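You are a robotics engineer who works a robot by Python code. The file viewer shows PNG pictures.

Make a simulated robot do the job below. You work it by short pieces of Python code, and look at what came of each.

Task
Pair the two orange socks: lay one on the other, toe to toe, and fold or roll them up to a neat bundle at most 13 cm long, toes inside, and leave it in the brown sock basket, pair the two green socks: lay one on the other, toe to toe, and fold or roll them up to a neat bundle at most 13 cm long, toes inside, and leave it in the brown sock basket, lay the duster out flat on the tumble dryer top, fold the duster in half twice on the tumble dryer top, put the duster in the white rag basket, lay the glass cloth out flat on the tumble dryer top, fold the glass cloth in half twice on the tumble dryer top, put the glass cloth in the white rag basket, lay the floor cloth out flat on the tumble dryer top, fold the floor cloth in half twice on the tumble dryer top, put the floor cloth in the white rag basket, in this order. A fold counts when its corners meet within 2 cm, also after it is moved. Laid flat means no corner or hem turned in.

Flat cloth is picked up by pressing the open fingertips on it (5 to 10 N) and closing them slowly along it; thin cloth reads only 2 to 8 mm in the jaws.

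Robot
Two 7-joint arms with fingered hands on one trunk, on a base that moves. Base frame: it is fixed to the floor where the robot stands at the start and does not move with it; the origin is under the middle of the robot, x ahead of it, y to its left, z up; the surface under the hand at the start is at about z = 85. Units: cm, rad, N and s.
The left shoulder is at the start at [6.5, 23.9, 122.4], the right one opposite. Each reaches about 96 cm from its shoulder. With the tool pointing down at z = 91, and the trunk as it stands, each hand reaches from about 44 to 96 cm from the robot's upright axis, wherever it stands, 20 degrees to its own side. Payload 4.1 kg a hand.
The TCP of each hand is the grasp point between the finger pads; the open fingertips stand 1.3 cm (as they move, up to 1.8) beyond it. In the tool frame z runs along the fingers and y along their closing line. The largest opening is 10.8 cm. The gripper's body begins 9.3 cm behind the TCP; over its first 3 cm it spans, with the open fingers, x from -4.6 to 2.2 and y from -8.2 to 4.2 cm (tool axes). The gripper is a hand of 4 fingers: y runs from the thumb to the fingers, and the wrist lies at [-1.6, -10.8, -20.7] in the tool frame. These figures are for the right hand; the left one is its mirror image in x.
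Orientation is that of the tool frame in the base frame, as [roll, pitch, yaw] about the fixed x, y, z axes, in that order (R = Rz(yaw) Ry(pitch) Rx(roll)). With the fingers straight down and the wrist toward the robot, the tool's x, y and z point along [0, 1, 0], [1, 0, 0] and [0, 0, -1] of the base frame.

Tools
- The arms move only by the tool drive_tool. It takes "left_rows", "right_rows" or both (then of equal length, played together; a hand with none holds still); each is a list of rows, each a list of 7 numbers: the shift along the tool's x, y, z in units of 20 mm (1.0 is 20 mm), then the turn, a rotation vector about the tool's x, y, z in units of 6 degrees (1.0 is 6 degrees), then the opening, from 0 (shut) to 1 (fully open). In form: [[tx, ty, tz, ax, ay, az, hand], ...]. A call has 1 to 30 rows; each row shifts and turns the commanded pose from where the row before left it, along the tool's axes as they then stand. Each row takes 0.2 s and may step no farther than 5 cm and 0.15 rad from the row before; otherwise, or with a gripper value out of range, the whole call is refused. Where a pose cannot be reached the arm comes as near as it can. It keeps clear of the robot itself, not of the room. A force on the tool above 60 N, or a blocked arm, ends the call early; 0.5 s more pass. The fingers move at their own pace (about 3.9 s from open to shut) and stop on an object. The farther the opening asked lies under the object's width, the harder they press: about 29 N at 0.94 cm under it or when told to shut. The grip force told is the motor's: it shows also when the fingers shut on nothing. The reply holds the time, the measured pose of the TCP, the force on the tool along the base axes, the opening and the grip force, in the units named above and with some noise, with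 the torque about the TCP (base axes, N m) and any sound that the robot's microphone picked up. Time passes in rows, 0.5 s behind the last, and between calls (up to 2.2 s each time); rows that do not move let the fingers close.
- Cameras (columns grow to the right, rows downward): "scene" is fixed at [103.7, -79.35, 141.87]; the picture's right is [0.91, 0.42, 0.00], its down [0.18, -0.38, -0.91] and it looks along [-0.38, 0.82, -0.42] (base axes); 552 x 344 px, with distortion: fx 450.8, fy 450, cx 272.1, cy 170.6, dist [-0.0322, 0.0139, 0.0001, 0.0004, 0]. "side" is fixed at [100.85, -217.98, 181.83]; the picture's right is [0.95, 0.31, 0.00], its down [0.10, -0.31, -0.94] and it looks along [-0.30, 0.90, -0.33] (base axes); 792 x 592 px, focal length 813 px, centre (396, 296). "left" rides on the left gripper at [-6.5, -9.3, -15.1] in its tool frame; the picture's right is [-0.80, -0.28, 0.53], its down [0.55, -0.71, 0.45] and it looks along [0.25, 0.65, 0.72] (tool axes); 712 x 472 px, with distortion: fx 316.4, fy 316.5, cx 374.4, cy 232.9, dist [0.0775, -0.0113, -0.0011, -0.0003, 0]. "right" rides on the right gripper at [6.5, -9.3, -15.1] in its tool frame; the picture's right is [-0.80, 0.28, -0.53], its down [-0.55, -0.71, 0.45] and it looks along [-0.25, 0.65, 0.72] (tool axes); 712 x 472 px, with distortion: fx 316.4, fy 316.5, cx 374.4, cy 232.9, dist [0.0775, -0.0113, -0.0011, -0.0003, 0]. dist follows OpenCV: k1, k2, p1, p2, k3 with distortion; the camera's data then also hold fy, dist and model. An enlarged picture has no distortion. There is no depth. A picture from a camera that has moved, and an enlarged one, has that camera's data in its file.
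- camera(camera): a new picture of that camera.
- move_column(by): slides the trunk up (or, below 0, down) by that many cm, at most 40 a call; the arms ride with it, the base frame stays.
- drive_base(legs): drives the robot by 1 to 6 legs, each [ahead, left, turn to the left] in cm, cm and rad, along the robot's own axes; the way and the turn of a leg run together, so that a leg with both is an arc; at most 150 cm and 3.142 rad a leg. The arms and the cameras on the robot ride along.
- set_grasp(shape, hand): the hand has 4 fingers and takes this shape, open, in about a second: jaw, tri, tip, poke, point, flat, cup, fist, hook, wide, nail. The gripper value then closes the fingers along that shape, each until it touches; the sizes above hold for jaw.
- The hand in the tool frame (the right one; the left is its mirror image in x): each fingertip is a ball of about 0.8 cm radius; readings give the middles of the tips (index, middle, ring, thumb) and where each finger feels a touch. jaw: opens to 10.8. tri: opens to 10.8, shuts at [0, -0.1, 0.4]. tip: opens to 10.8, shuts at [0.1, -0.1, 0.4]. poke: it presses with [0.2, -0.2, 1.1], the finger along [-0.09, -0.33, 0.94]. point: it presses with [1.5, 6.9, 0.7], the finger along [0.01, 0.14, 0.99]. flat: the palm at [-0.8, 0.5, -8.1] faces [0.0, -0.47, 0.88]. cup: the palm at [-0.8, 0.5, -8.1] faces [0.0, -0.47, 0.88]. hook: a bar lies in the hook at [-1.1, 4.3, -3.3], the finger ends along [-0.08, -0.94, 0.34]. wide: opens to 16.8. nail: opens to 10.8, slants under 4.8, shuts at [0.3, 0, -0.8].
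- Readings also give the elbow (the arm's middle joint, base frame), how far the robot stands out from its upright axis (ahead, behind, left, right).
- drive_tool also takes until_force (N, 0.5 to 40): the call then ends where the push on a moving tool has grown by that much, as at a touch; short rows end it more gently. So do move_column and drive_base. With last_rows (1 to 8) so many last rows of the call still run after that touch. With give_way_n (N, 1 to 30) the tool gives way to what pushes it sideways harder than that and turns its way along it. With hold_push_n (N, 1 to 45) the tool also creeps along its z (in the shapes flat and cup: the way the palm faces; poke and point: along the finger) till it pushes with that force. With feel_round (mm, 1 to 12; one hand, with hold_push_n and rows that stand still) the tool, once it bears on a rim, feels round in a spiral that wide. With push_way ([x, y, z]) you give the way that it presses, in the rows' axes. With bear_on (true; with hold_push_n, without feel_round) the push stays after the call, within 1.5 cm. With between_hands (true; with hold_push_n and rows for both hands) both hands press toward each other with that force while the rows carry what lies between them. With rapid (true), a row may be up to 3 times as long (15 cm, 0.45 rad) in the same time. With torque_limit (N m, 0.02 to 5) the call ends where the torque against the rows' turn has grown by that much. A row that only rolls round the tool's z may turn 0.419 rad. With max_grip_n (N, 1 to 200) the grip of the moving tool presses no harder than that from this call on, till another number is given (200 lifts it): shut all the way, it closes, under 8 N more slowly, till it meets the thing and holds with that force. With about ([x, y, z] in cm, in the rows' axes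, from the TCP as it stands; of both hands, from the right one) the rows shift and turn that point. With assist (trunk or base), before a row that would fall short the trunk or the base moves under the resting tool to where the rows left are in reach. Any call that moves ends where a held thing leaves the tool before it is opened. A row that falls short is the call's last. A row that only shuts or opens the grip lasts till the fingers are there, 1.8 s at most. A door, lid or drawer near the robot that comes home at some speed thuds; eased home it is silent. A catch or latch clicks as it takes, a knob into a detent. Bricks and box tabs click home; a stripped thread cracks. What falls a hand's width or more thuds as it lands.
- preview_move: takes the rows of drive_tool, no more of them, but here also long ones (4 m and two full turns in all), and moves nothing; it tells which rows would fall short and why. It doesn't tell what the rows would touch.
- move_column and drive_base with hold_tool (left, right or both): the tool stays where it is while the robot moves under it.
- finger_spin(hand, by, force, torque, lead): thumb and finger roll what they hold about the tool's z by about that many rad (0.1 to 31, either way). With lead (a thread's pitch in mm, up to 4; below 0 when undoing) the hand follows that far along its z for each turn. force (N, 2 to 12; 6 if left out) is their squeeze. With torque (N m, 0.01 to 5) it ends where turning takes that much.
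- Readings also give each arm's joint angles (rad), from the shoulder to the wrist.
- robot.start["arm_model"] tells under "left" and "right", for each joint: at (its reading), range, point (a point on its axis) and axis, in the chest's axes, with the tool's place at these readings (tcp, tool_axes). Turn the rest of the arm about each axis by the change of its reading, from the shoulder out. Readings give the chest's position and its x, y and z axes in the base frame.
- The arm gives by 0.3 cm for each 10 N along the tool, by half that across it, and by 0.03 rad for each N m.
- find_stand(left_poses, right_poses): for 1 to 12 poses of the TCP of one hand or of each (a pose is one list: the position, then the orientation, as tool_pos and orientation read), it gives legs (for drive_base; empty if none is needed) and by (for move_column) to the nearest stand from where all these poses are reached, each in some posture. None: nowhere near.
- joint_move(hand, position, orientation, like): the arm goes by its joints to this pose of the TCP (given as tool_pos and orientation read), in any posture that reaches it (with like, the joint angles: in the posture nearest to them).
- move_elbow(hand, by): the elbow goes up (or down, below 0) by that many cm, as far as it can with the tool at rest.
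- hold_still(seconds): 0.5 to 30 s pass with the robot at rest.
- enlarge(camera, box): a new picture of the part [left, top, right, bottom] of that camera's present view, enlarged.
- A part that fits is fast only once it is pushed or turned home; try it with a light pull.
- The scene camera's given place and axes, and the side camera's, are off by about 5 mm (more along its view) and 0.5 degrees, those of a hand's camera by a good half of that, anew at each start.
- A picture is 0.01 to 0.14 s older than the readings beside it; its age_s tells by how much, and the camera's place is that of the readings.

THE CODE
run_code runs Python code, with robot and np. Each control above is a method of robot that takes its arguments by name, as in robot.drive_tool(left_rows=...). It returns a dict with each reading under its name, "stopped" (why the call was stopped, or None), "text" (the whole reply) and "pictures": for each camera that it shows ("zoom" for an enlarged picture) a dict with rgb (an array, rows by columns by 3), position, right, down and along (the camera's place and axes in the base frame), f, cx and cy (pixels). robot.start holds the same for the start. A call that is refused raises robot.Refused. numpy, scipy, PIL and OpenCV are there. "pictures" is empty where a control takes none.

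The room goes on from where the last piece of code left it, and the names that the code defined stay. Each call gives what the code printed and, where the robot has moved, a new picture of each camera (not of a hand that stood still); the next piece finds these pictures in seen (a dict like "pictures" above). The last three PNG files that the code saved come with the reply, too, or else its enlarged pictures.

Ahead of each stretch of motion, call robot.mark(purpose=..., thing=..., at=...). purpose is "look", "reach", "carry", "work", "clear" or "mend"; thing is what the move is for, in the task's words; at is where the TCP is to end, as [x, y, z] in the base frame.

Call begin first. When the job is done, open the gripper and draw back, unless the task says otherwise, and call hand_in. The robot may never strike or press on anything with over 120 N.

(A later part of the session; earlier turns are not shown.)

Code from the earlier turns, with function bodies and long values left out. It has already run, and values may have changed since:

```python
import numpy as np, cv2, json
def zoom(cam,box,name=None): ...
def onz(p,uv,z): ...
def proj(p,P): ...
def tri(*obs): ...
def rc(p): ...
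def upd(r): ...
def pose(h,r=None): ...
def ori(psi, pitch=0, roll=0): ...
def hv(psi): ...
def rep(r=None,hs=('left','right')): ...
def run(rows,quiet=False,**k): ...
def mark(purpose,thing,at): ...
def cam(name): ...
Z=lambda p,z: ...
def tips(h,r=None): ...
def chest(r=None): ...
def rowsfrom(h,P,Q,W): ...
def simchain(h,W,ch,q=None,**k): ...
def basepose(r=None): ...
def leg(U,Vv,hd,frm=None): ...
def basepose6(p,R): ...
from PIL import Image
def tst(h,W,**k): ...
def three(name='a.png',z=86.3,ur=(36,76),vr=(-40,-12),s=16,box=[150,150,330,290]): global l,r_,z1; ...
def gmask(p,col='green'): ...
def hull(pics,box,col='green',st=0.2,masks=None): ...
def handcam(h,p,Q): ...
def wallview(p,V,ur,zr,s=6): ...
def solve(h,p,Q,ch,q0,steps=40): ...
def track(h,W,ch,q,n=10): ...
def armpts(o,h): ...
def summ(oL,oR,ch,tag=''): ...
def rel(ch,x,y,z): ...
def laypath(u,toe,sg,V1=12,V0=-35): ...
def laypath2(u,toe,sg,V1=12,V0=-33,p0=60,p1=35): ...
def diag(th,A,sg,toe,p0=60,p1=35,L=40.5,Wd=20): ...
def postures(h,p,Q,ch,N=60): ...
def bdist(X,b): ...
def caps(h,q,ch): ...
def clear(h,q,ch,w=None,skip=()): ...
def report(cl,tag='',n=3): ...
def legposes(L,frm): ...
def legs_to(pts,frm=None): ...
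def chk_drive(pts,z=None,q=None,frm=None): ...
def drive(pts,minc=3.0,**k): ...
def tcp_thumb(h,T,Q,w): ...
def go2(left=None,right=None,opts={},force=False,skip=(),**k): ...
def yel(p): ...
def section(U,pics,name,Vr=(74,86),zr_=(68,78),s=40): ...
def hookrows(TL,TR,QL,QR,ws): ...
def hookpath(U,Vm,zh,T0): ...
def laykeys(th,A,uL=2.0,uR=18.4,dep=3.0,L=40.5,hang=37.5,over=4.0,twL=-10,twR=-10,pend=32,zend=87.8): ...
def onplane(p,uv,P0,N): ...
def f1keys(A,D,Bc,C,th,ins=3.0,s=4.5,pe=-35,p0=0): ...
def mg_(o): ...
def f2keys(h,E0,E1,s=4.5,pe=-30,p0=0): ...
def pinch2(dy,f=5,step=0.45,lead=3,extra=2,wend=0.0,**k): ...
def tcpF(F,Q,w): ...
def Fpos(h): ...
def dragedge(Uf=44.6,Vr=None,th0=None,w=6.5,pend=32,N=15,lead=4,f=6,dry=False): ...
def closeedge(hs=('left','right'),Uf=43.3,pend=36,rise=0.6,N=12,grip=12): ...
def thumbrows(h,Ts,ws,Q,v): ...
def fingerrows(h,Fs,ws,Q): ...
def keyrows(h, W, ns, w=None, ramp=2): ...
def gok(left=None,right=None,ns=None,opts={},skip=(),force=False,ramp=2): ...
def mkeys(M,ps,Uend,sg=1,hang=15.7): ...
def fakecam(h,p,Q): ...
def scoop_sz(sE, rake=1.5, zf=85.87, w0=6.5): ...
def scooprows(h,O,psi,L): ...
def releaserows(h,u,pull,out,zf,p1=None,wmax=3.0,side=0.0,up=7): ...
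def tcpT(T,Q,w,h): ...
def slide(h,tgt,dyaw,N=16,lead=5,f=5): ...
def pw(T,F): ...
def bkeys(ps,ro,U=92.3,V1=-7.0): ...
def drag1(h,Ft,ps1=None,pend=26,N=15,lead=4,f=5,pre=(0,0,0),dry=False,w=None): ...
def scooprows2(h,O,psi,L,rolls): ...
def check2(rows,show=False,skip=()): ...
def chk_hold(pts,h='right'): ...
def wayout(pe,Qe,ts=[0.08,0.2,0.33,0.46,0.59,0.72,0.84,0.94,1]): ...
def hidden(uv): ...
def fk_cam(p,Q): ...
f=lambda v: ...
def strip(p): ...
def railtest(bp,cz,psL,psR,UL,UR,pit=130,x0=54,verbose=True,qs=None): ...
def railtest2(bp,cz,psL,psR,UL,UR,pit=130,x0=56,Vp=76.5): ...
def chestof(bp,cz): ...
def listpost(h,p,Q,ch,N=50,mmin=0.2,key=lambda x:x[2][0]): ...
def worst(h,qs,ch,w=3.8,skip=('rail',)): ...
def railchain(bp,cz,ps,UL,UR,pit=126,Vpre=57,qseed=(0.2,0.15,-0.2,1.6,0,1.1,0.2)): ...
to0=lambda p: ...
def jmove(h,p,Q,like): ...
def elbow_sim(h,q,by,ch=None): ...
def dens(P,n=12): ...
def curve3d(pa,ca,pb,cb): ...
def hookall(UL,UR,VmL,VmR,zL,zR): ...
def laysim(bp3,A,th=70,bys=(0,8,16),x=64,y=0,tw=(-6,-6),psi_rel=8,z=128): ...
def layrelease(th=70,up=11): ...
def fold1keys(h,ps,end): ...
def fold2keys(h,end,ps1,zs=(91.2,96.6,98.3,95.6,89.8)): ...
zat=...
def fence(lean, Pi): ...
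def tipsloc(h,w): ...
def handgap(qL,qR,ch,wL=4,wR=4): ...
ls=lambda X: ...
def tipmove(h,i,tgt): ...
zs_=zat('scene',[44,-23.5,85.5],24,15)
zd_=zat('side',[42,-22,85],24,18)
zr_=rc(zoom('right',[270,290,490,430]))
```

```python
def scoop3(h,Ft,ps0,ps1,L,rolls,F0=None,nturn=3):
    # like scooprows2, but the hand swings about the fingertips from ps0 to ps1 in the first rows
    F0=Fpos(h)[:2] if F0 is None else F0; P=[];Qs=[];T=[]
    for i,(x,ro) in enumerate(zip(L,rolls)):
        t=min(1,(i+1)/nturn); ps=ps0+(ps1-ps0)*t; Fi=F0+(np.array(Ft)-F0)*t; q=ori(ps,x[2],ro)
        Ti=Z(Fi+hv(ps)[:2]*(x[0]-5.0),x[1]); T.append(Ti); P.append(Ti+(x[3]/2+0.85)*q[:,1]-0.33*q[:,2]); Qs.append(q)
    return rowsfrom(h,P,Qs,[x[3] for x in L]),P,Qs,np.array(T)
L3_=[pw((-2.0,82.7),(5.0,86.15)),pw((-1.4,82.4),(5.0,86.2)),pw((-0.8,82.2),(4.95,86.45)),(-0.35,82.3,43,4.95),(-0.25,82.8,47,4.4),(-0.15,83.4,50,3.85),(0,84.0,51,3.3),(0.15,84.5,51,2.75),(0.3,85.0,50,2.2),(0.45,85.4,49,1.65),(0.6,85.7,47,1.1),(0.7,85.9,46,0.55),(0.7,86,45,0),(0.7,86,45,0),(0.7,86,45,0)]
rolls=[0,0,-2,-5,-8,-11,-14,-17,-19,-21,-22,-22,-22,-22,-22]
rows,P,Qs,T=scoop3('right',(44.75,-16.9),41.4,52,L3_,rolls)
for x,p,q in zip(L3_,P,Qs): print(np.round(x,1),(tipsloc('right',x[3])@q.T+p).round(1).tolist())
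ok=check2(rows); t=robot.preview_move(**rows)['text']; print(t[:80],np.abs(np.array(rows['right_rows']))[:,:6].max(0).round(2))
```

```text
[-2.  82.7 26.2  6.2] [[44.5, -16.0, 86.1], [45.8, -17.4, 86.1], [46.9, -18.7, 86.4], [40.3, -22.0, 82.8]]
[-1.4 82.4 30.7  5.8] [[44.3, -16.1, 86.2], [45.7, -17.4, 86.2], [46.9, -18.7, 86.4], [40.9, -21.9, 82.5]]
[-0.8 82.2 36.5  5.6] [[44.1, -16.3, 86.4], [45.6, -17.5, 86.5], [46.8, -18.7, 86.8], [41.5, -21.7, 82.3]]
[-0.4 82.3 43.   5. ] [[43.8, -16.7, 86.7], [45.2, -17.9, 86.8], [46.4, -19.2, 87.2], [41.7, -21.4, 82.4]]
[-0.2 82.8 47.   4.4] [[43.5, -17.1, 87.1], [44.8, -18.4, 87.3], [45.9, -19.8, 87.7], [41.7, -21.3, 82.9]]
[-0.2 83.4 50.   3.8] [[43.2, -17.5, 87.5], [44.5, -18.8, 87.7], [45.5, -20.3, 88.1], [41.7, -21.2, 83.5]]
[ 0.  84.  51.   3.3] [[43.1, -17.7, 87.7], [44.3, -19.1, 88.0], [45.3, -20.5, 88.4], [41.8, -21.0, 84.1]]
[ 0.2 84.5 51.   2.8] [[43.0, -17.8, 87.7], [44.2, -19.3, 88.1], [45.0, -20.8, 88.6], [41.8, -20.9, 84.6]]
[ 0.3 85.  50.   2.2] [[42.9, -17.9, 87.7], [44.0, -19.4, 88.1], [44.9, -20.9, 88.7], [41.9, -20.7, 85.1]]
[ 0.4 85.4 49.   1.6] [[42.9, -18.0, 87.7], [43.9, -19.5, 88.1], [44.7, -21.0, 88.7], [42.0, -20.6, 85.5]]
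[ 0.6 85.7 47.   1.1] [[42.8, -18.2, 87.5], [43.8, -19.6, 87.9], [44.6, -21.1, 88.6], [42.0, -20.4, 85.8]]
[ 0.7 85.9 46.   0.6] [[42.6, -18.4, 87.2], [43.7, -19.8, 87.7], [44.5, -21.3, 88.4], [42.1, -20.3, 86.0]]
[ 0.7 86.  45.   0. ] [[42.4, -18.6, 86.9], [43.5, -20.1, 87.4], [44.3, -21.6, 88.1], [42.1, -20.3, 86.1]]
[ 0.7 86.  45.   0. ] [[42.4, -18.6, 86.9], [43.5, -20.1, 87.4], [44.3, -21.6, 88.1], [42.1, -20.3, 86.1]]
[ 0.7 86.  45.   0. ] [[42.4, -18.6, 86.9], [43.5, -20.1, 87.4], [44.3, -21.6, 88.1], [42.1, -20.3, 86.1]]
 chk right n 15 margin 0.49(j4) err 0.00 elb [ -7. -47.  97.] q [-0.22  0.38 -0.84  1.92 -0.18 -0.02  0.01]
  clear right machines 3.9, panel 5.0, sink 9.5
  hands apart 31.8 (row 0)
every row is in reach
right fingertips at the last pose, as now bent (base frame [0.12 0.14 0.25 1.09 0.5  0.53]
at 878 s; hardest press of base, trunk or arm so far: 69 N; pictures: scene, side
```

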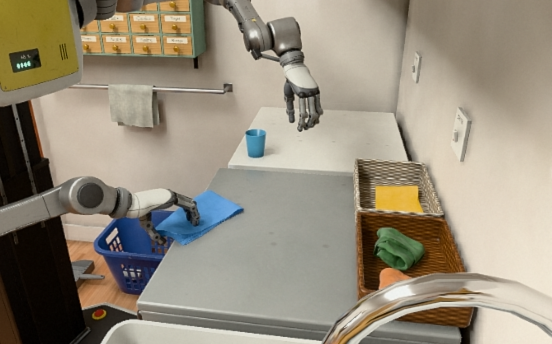

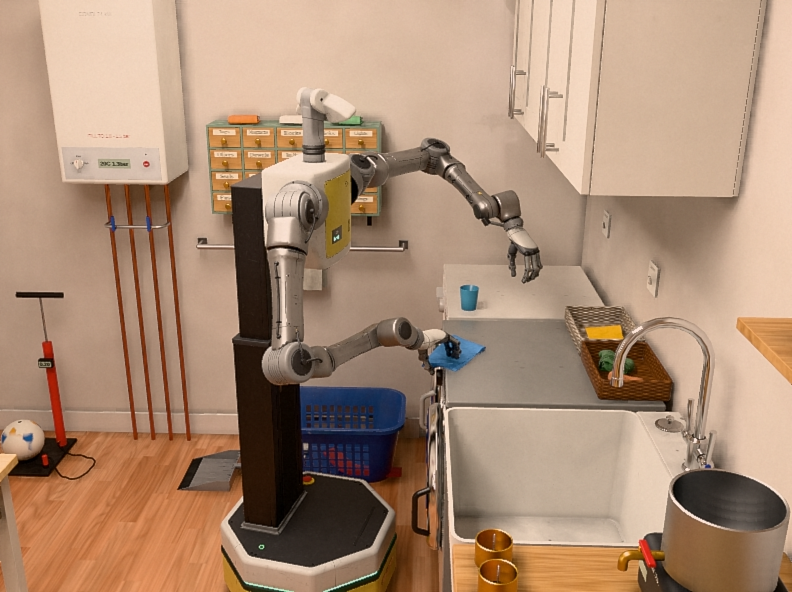

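```python
L3_=[pw((-2.0,82.7),(5.0,86.15)),pw((-1.5,82.4),(5.0,86.2)),pw((-1.0,82.25),(4.95,86.5)),(-0.6,82.3,43,5.1),(-0.5,82.8,47,4.55),(-0.35,83.4,50,4.0),(-0.15,84.0,51,3.45),(0.05,84.5,51,2.9),(0.25,85.0,50,2.35),(0.45,85.4,49,1.8),(0.6,85.7,47,1.2),(0.7,85.9,46,0.6),(0.7,86,45,0),(0.7,86,45,0),(0.7,86,45,0)]
rows,P,Qs,T=scoop3('right',(44.75,-16.9),41.4,52,L3_,rolls)
mark('reach','glass cloth',P[-1])
r=run(rows,max_grip_n=12); print(tips('right'),r.get('right_touch'))
zs_=zat('scene',[44,-20,86],45,28); zd_=zat('side',[44,-20,86],40,30); zr_=rc(zoom('right',[230,190,500,420]))
for n,p in (('a.png',zs_),('b.png',zd_),('c.png',zr_)): Image.fromarray(p['rgb']).save(n)
```

```text
right p [ 42.21 -19.94  86.73] psi 51.8 z [ 0.69  0.28 -0.66] w 0.0 gf 11.9 F [ 2.02  2.76 -0.4 ] elb [ -7. -47.  97.] q [-0.21  0.39 -0.84  1.92 -0.17 -0.02  0.01]
[[ 42.36 -18.66  86.65]
 [ 43.15 -20.19  86.95]
 [ 43.98 -21.85  87.61]
 [ 41.86 -20.68  85.46]] None
at 882 s; hardest press of base, trunk or arm so far: 69 N; pictures: scene, right, side, a.png, b.png, c.png
```

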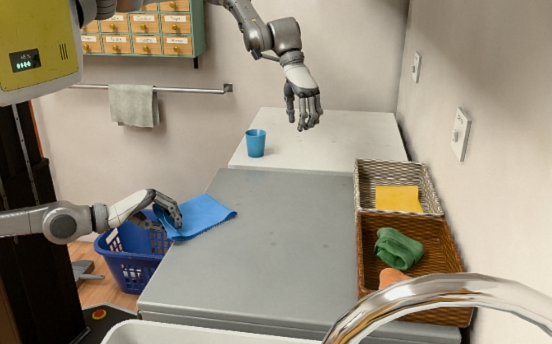

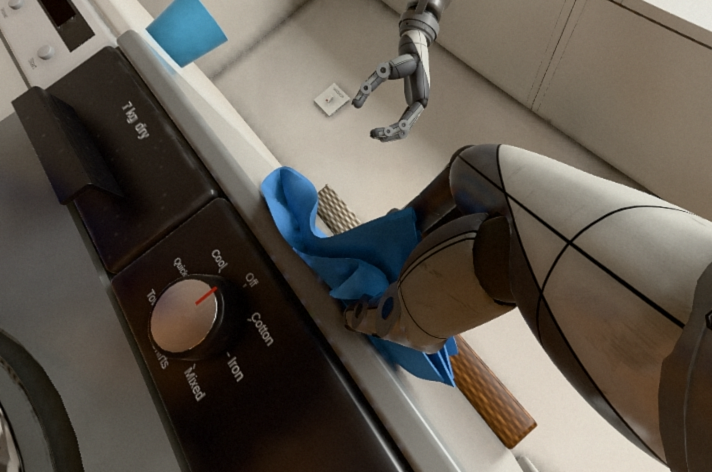

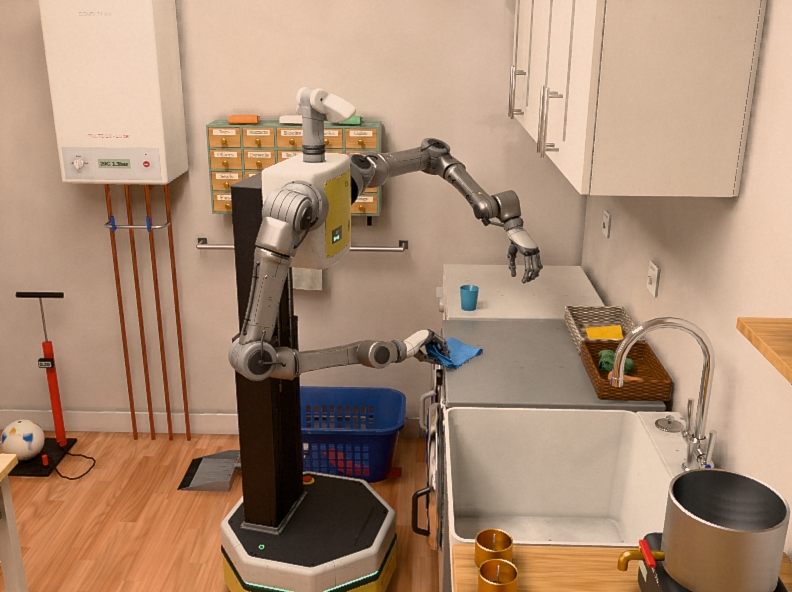

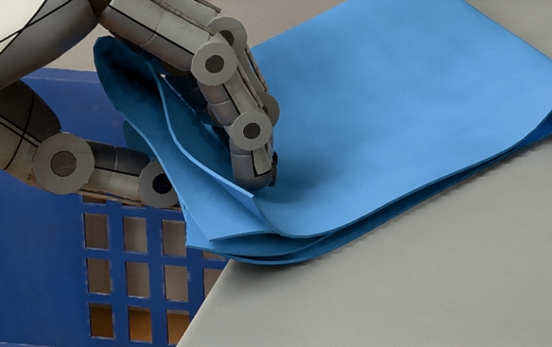

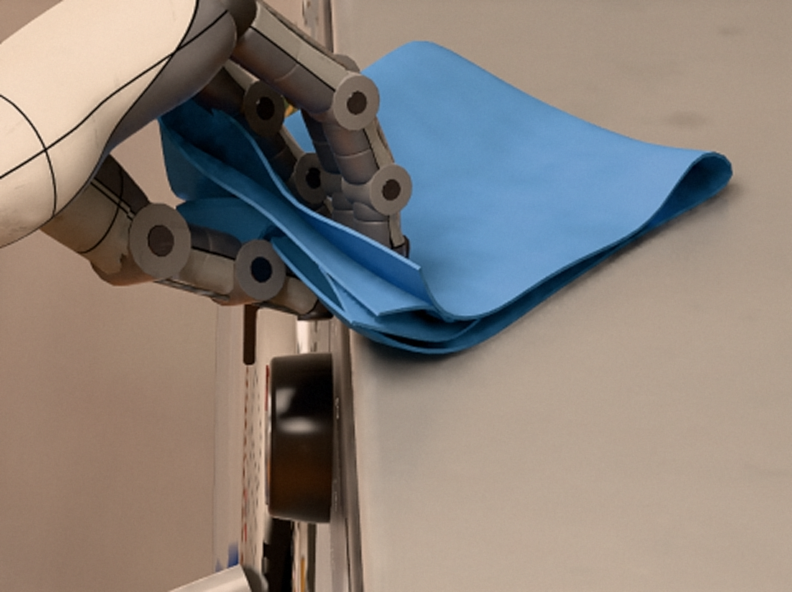

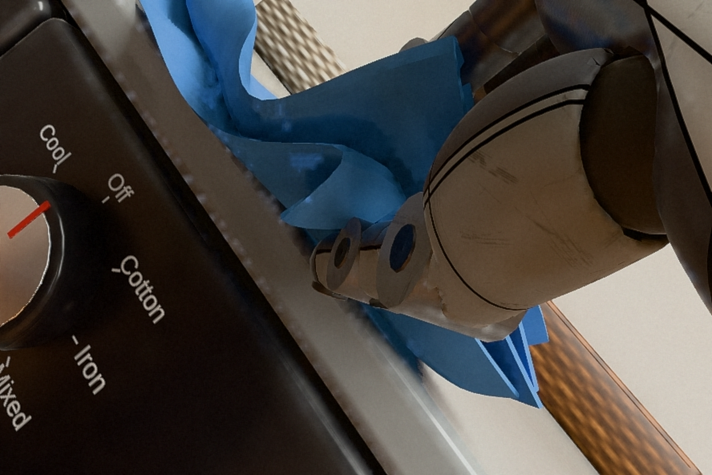

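```python
p0,Q0=pose('right'); pl0,Ql0=pose('left')
Rk=[((43.2,-18.6,91),ori(52,45,-22),0),((46,-14.5,98),ori(53,45,-22),0),((50,-10.5,104.5),ori(55,45,-22),0),((56,-9.5,109.5),ori(57,45,-22),0),((65,-11,110),ori(60,45,-22),0)]
Lk=[((66,10,105),ori(-46,6,-2),3.8),((63,11,108),ori(-38,26,-6),3.8),((60,11.5,111),ori(-29,48,-10),3.8),((57,11,113),ori(-20,68,-14),3.8),((54,10,114),ori(-13,85,-17),3.8)]
mark('carry','glass cloth',Rk[-1][0])
r=gok(left=Lk,right=Rk,ns=[3,4,4,4,4])
if r:
    X=pose('right')[0]+[0,0,-7]
    zs_=zat('scene',X,90,60); zd_=zat('side',X,64,48)
    for n,p in (('a.png',zs_),('b.png',zd_)): Image.fromarray(p['rgb']).save(n)
```

```text
chk left n 21 margin 0.30(j4) err 0.00 elb [ 3. 23. 98.] q [-0.38  0.28  0.04  2.15 -0.26  0.44  0.69]
  clear left cup 10.0, cabinet 13.1, cupboard 14.0
 chk right n 21 margin 0.35(j4) err 0.00 elb [ 24. -47. 103.] q [ 0.59  0.27 -0.83  1.88  0.25 -0.54  0.12]
  clear right machines 7.1, panel 7.5, doors 13.7
  hands apart 16.1 (row 16)
  step 2.4 cm 5.8 deg
left p [ 53.96  10.04 113.98] psi -12.5 z [ 0.86 -0.5  -0.09] w 3.86 gf 0.1 F [-1.92 -2.06 -0.5 ] elb [ 3. 24. 98.] q [-0.39  0.31  0.02  2.17 -0.17  0.43  0.61]
right p [ 65.03 -11.04 109.91] psi 59.5 z [ 0.65  0.37 -0.66] w 0.0 gf 12.7 F [-1.64  0.46 -3.9 ] elb [ 24. -47. 103.] q [ 0.59  0.26 -0.83  1.88  0.24 -0.55  0.12]
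at 888 s; hardest press of base, trunk or arm so far: 69 N; pictures: scene, right, left, side, a.png, b.png
```

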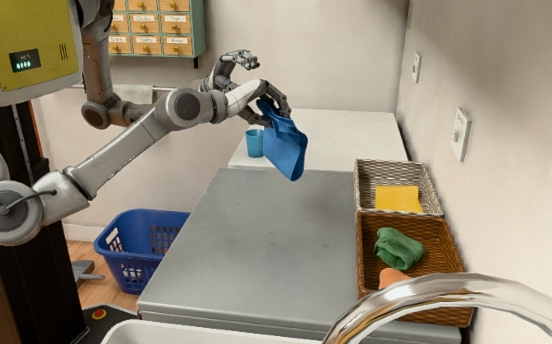

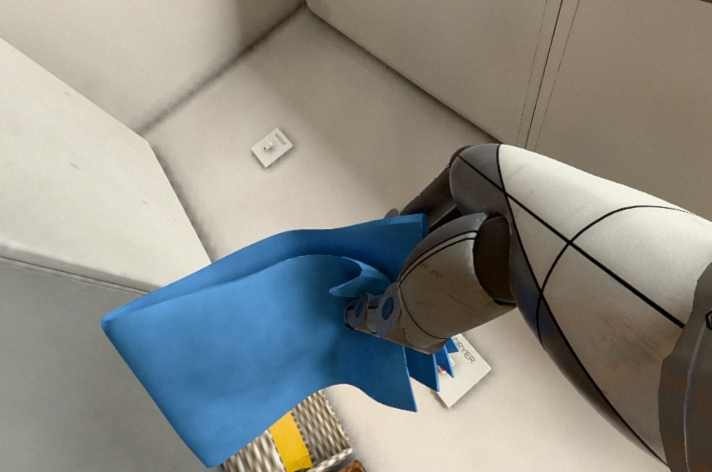

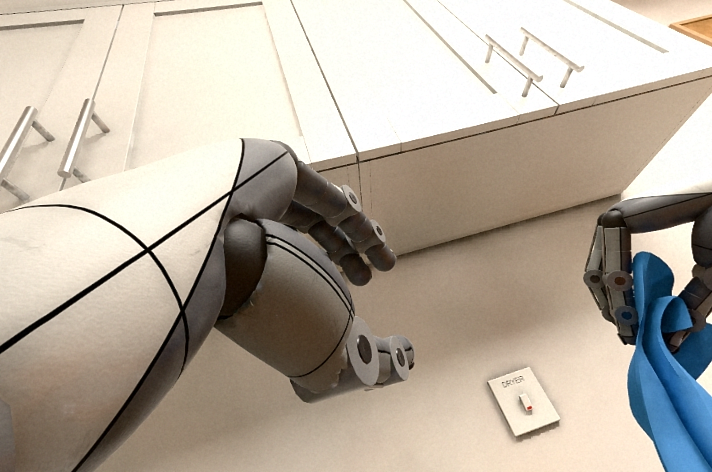

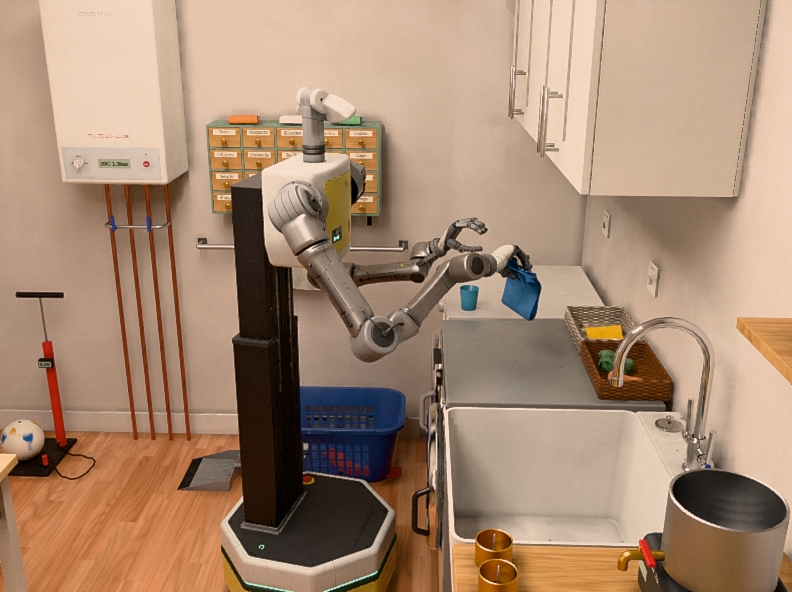

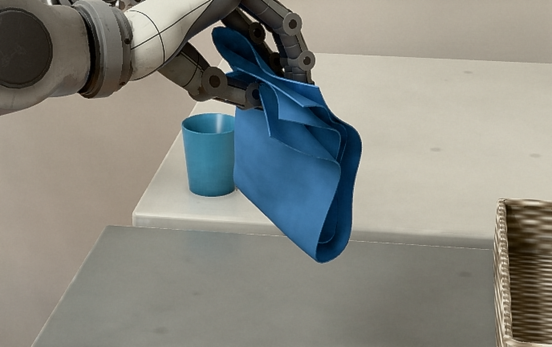

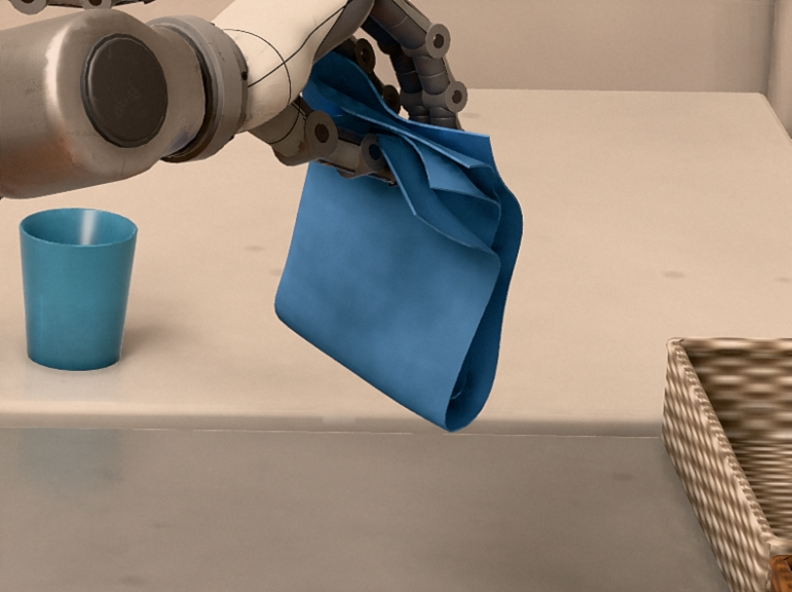

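```python
r_=cam('right'); l=cam('left'); p,Q=pose('right')
pts={'closed crease':tri((zd_,(277,312)),(r_,(104,322))),'closed free':tri((zd_,(453,430)),(r_,(208,467))),'closed free s':tri((zs_,(322,262)),(r_,(208,467))),
 'L1':tri((zd_,(413,213)),(r_,(416,411))),'L2':tri((zd_,(430,187)),(r_,(439,391))),'L3':tri((zd_,(472,167)),(r_,(454,377))),'L4':tri((zd_,(489,136)),(r_,(460,351))),'low crease':tri((r_,(331,292)),(l,(690,331))),'top crease':tri((r_,(424,215)),(l,(640,254)))}
u=hv(59.5); n=hv(59.5-90)
for k,(X,e) in pts.items(): d=X-p; print(k,'ahead %.1f right %.1f up %.1f'%(d@u,d@n,d[2]),e)
print(np.c_[(tips('right')-p)@u,(tips('right')-p)@n,(tips('right')-p)[:,2]].round(2))
qh,chh=chk_hold([(4.5,-7.5,22)])
zl_=rc(zoom('left',[560,190,712,472])); Image.fromarray(zl_['rgb']).save('a.png'); zr_=rc(zoom('right',[230,190,500,440])); Image.fromarray(zr_['rgb']).save('b.png')
```

```text
closed crease ahead 2.5 right -7.8 up -10.1 [0.3, 0.3]
closed free ahead 1.2 right 2.4 up -13.7 [0.3, 0.3]
closed free s ahead 1.9 right 3.0 up -14.6 [0.15, 0.15]
L1 ahead -5.1 right 2.6 up -1.1 [0.41, 0.41]
L2 ahead -4.8 right 3.2 up 0.2 [0.37, 0.37]
L3 ahead -3.7 right 4.8 up 1.1 [0.38, 0.38]
L4 ahead -2.6 right 5.1 up 2.3 [0.4, 0.4]
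low crease ahead -2.1 right -3.4 up -1.5 [0.53, 0.53]
top crease ahead -3.4 right -4.1 up 4.2 [0.34, 0.34]
[[ 1.06 -0.72 -0.11]
 [ 0.45  1.09  0.25]
 [-0.49  2.62  0.81]
 [-0.58  0.17 -1.15]]
hold [0.   0.12 4.  ] [-0.12  0.66 -0.27  2.4   0.07 -0.6   0.27]
  clear right sink 10.0, machines 13.2, panel 13.3
  clear left cup 10.4, machines 14.5, panel 16.0
  gap [20.1 21.9 23.7 25.4 27.2 29. ] 20.138915819072164
at 888 s; hardest press of base, trunk or arm so far: 69 N; pictures: a.png, b.png
```

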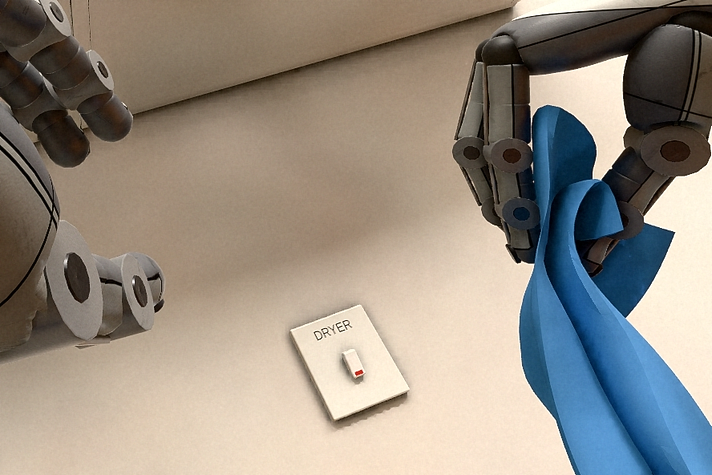

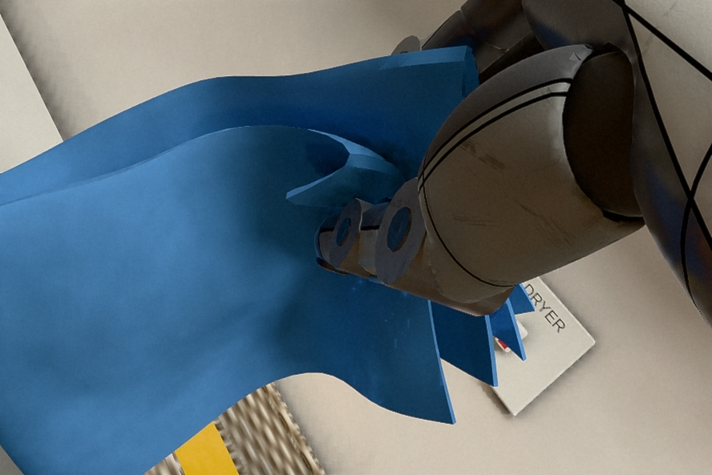

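```python
mark('carry','glass cloth',pose('right')[0])
r=upd(robot.drive_base(legs=legs_to([(4.5,-7.5,22)]),hold_tool='right')); print(r['stopped'],np.round(basepose(),1),chest()[0]); rep(r)
ch=chest(); q=np.array(r['right_joint angles'])
def bk(U=93.5,ps=83,ro=-26,dV=0):
    return [((80,-4,110),ori(ps-12,46,ro+2)),((U-1,5,108),ori(ps,46,ro)),((U,8.3+dV,103),ori(ps,46,ro)),((U,8+dV,100.5),ori(ps,46,ro)),((U,5+dV,97.5),ori(ps,42,ro)),((U,1+dV,94),ori(ps,34,ro)),((U,-2+dV,91.3),ori(ps,26,ro)),((U,-2.3+dV,89.3),ori(ps,22,ro)),((U,-7+dV,89.6),ori(ps,10,ro)),((U,-8+dV,96),ori(ps,6,ro))]
o=track('right',bk(),ch,q,n=6); print(np.round(mg_(o),2))
for x in o[5::6]: print(x[2].round(1),x[0].round(2),x[1][3].round(0),worst('right',[x[0]],ch,w=2))
```

```text
None [ 4.6 -7.3 21.2] [  4.72  -7.39 133.09]
left p [ 36.84  40.15 114.05] psi 20.1 z [ 0.99  0.07 -0.08] w 3.86 gf 0.0 F [-0.56 -2.02  3.1 ] elb [-13.  23.  98.] q [-0.39  0.31  0.02  2.16 -0.17  0.43  0.61]
right p [ 64.91 -11.8  109.96] psi 59.4 z [ 0.66  0.37 -0.66] w 0.0 gf 12.0 F [-0.69  2.37 -2.6 ] elb [ 27. -49. 103.] q [-0.12  0.68 -0.26  2.4   0.08 -0.58  0.27]
[0.   0.19 4.  ]
[ 80.  -4. 110.] [ 0.35  0.81 -0.47  1.9   0.41 -0.3   0.19] [ 43. -46. 109.] [('sink', 12.1), ('machines', 15.1)]
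[ 92.5   5.  108. ] [ 0.98  0.84 -1.22  1.22  0.8   0.3   0.21] [ 56. -36. 122.] [('wallU', 6.2), ('baskets', 15.1)]
[ 93.5   8.3 103. ] [ 1.    0.68 -1.31  0.98  0.81  0.41  0.21] [ 57. -31. 119.] [('wallU', 5.2), ('baskets', 10.1)]
[ 93.5   8.  100.5] [ 0.99  0.65 -1.35  0.9   0.81  0.47  0.22] [ 56. -29. 118.] [('wallU', 5.2), ('baskets', 7.6)]
[93.5  5.  97.5] [ 0.98  0.67 -1.42  0.87  0.79  0.49  0.25] [ 56. -30. 118.] [('wallU', 5.1), ('baskets', 5.8)]
[93.5  1.  94. ] [ 0.99  0.71 -1.52  0.87  0.75  0.47  0.29] [ 56. -32. 119.] [('baskets', 4.4), ('wallU', 5.1)]
[93.5 -2.  91.3] [ 1.02  0.74 -1.64  0.86  0.71  0.43  0.35] [ 56. -32. 120.] [('baskets', 3.6), ('wallU', 5.1)]
[93.5 -2.3 89.3] [ 1.03  0.7  -1.71  0.8   0.7   0.42  0.38] [ 57. -31. 119.] [('baskets', 2.2), ('wallU', 5.1)]
[93.5 -7.  89.6] [ 1.14  0.8  -1.91  0.91  0.63  0.31  0.5 ] [ 58. -33. 124.] [('baskets', 3.2), ('wallU', 5.0)]
[93.5 -8.  96. ] [ 1.32  0.9  -2.06  1.1   0.59  0.24  0.62] [ 59. -35. 131.] [('wallU', 5.0), ('cupboard', 6.8)]
at 894 s; hardest press of base, trunk or arm so far: 69 N; pictures: scene, right, left, side
```

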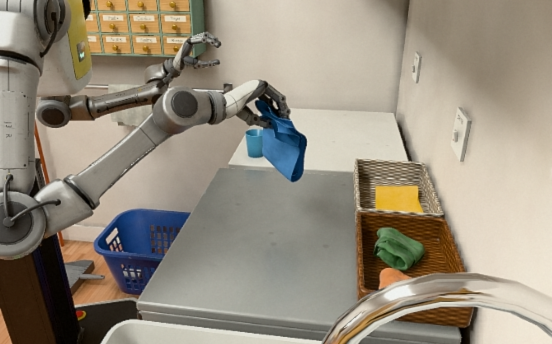

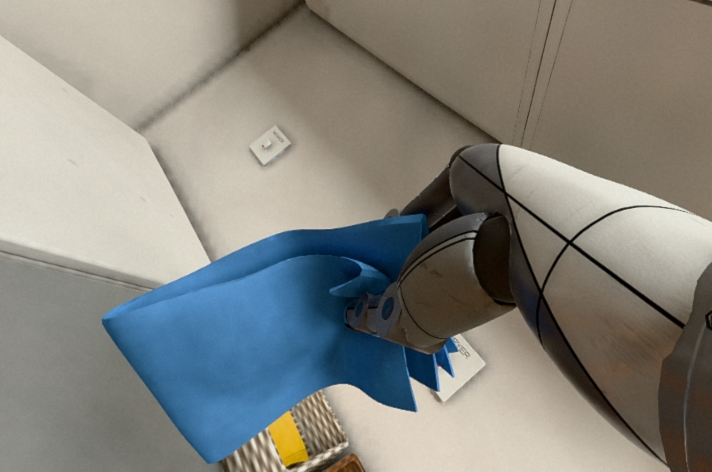

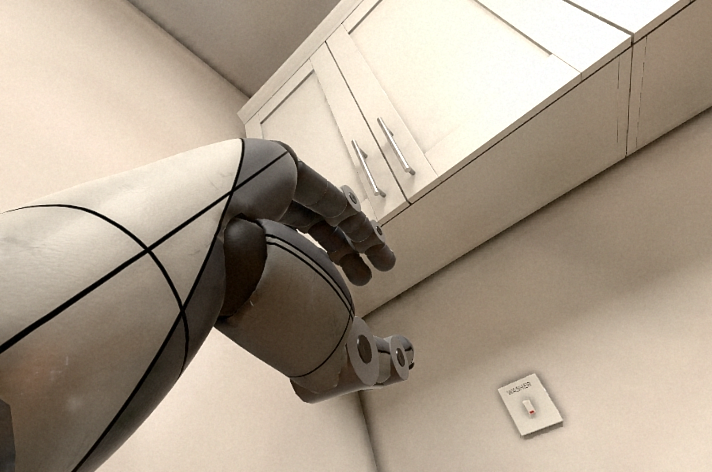

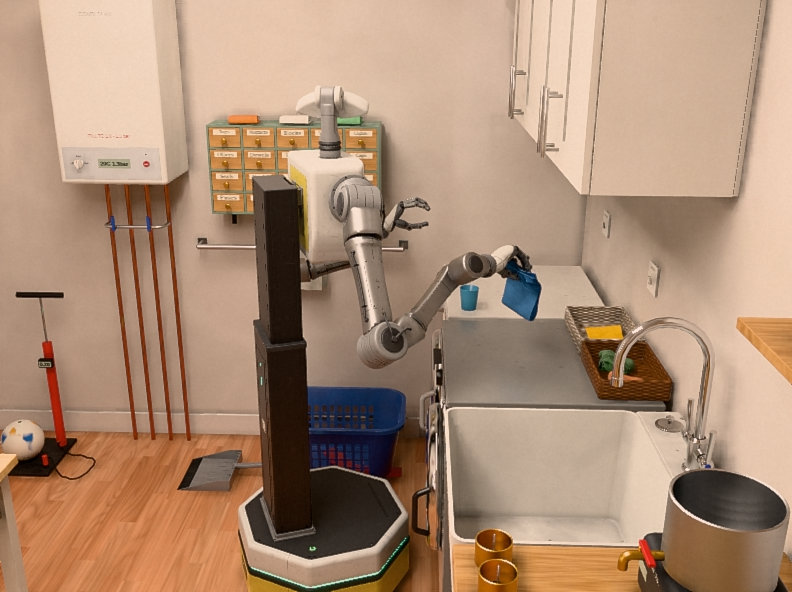

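```python
K=[((79,-5,110.5),ori(70,46,-24),0),((91,3.5,108.5),ori(81,46,-26),0),((93.5,7.3,104.2),ori(83,46,-26),0)]
mark('carry','glass cloth',K[-1][0])
r=gok(right=K,ns=[6,6,4],ramp=3)
if r:
    X=[93,3,93]
    zs_=zat('scene',X,80,50); zd_=zat('side',X,56,42); r_=cam('right')
    for n,p in (('a.png',zs_),('b.png',zd_)): Image.fromarray(p['rgb']).save(n)
```

```text
chk right n 19 margin 0.13(j4) err 0.00 elb [ 56. -32. 120.] q [ 0.99  0.73 -1.28  1.05  0.79  0.38  0.21]
  clear right wallU 5.5, sink 9.5, baskets 11.5
  hands apart 52.4 (row 0)
  step 2.8 cm 1.6 deg
right p [ 93.47   7.36 104.17] psi 82.8 z [ 0.51  0.59 -0.62] w 0.0 gf 12.5 F [ 0.92  0.68 -2.  ] elb [ 56. -32. 119.] q [ 0.97  0.73 -1.24  1.06  0.76  0.37  0.23]
at 899 s; hardest press of base, trunk or arm so far: 69 N; pictures: scene, right, side, a.png, b.png
```

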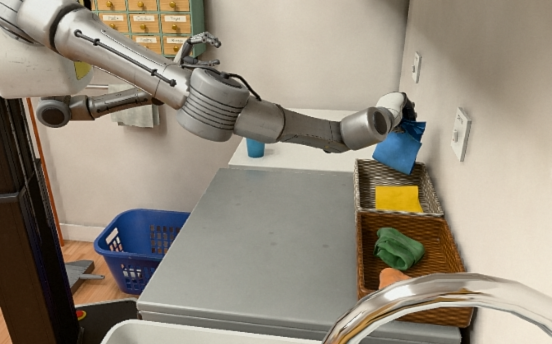

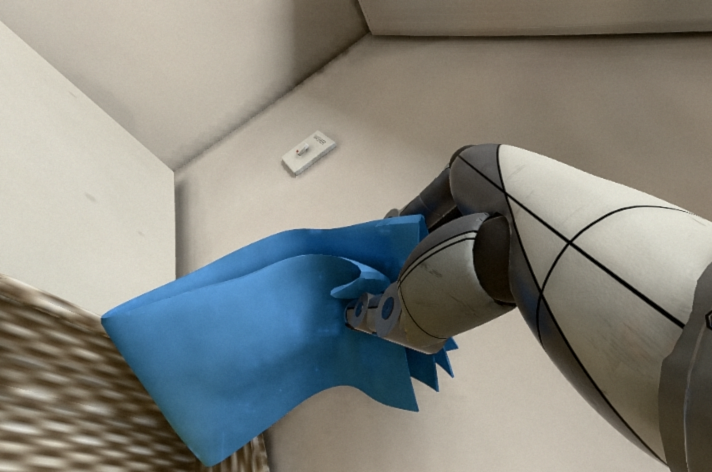

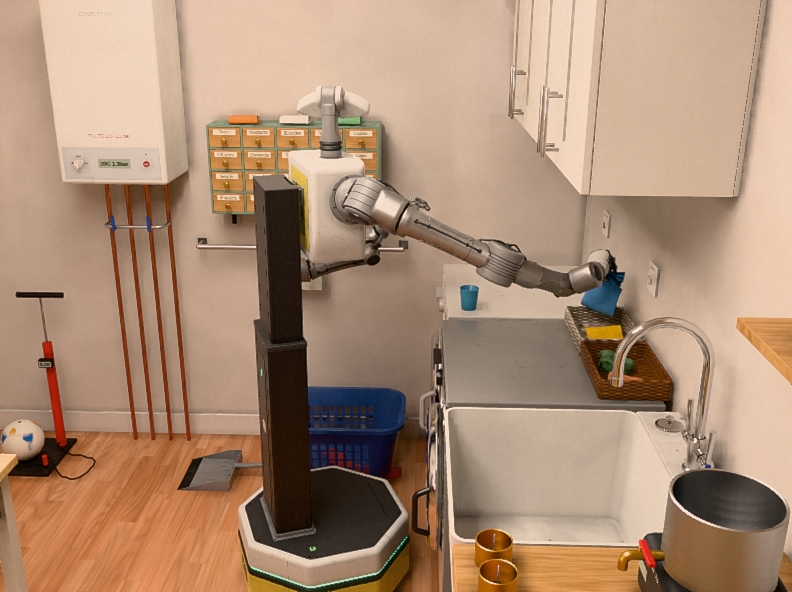

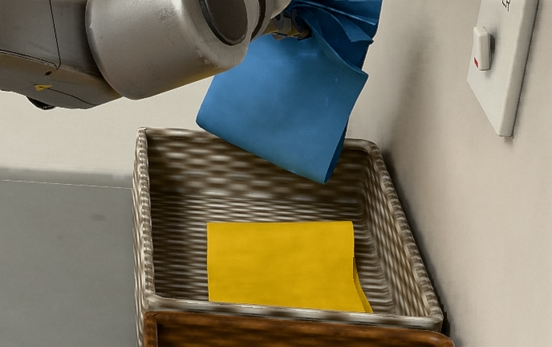

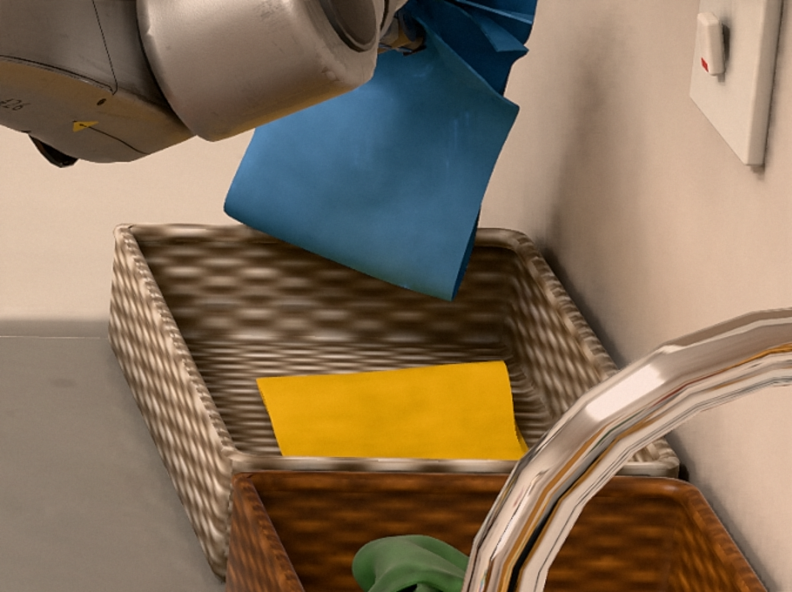

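```python
print('free',tri((zs_,(326,182)),(r_,(208,467))),'crease',tri((zs_,(197,121)),(r_,(102,318))))
print('free side',tri((zd_,(451,299)),(r_,(208,467))),'crease',tri((zd_,(224,210)),(r_,(102,318))))
for z in (86.3,87,88):
    print(z,'duster closed',onz(zs_,(208,222),z),onz(zs_,(352,221),z))
print('duster edge',onz(zs_,(209,300),86.1),onz(zs_,(372,311),85.8),onz(zs_,(362,311),86.2))
print('rim far',onz(zs_,(145,130),91.2),onz(zs_,(375,143),91.2),'near',onz(zs_,(152,305),91.2),onz(zs_,(435,318),91.2))
print('floor far',onz(zs_,(200,199),85.5),onz(zs_,(350,207),85.5),'floor right',onz(zs_,(375,250),85.5),onz(zs_,(392,305),85.5))
zs2=zat('scene',[93,3,87],48,30); Image.fromarray(zs2['rgb']).resize((1104,694),Image.LANCZOS).save('a.png')
```

```text
free (array([97.64,  9.  , 89.68]), [0.15, 0.15]) crease (array([87.67, 13.75, 92.15]), [0.19, 0.19])
free side (array([96.17,  7.82, 90.99]), [0.2, 0.2]) crease (array([86.27, 10.55, 94.23]), [0.11, 0.11])
86.3 duster closed [88.94  7.62 86.3 ] [100.21   9.61  86.3 ]
87 duster closed [88.81  6.21 87.  ] [99.94  8.18 87.  ]
88 duster closed [88.62  4.19 88.  ] [99.55  6.13 88.  ]
duster edge [88.47 -4.59 86.1 ] [99.98 -3.8  85.8 ] [99.12 -4.63 86.2 ]
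rim far [83.7  13.82 91.2 ] [101.91  14.12  91.2 ] near [ 83.87 -14.96  91.2 ] [101.78 -13.76  91.2 ]
floor far [88.63 13.39 85.5 ] [100.69  13.83  85.5 ] floor right [101.64   6.42  85.5 ] [101.64  -2.14  85.5 ]
at 899 s; hardest press of base, trunk or arm so far: 69 N; pictures: a.png
```

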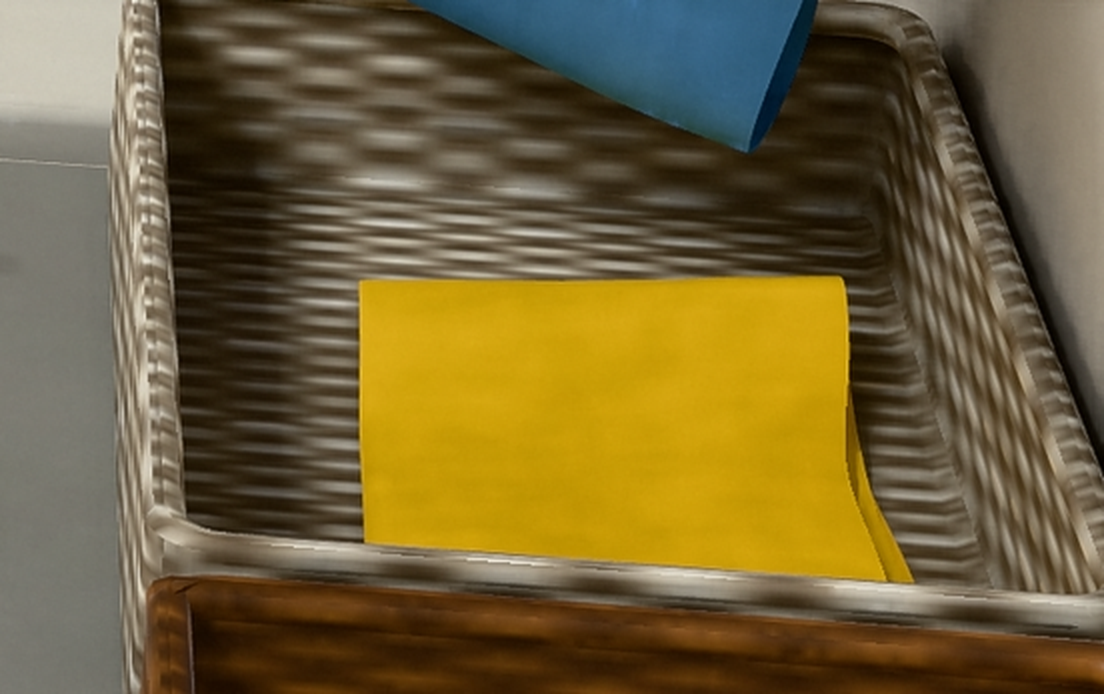

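```python
U=94.6
K=[((94.2,8.5,101.6),ori(83,46,-27),0),((U,7.4,98.8),ori(83,46,-27),0),((U,4.4,95.8),ori(83,43,-27),0),((U,1.3,92.9),ori(83,37,-26),0),((U,-1.2,90.4),ori(83,31,-26),0)]
mark('carry','glass cloth',K[-1][0])
r=gok(right=K,ns=[3,3,3,3,4],ramp=2)
if r:
    X=[93,1,89]; print(tips('right'))
    zs_=zat('scene',X,56,35); zd_=zat('side',X,48,36); r_=cam('right')
    for n,p in (('a.png',zs_),('b.png',zd_)): Image.fromarray(p['rgb']).save(n)
```

```text
chk right n 18 margin 0.63(j4) err 0.00 elb [ 56. -30. 117.] q [ 0.98  0.65 -1.61  0.67  0.7   0.58  0.39]
  clear right baskets 1.5, wallU 4.3, machines 7.4
  hands apart 58.1 (row 6)
  step 1.5 cm 2.0 deg
right p [94.67 -1.25 90.4 ] psi 83.3 z [ 0.49  0.41 -0.77] w 0.0 gf 12.1 F [-0.32 -0.02 -1.1 ] elb [ 56. -29. 117.] q [ 0.97  0.64 -1.6   0.64  0.67  0.59  0.41]
[[94.13 -0.15 89.99]
 [95.79 -1.02 90.75]
 [97.15 -1.91 91.47]
 [94.77 -2.11 89.44]]
at 903 s; hardest press of base, trunk or arm so far: 69 N; pictures: scene, right, side, a.png, b.png
```

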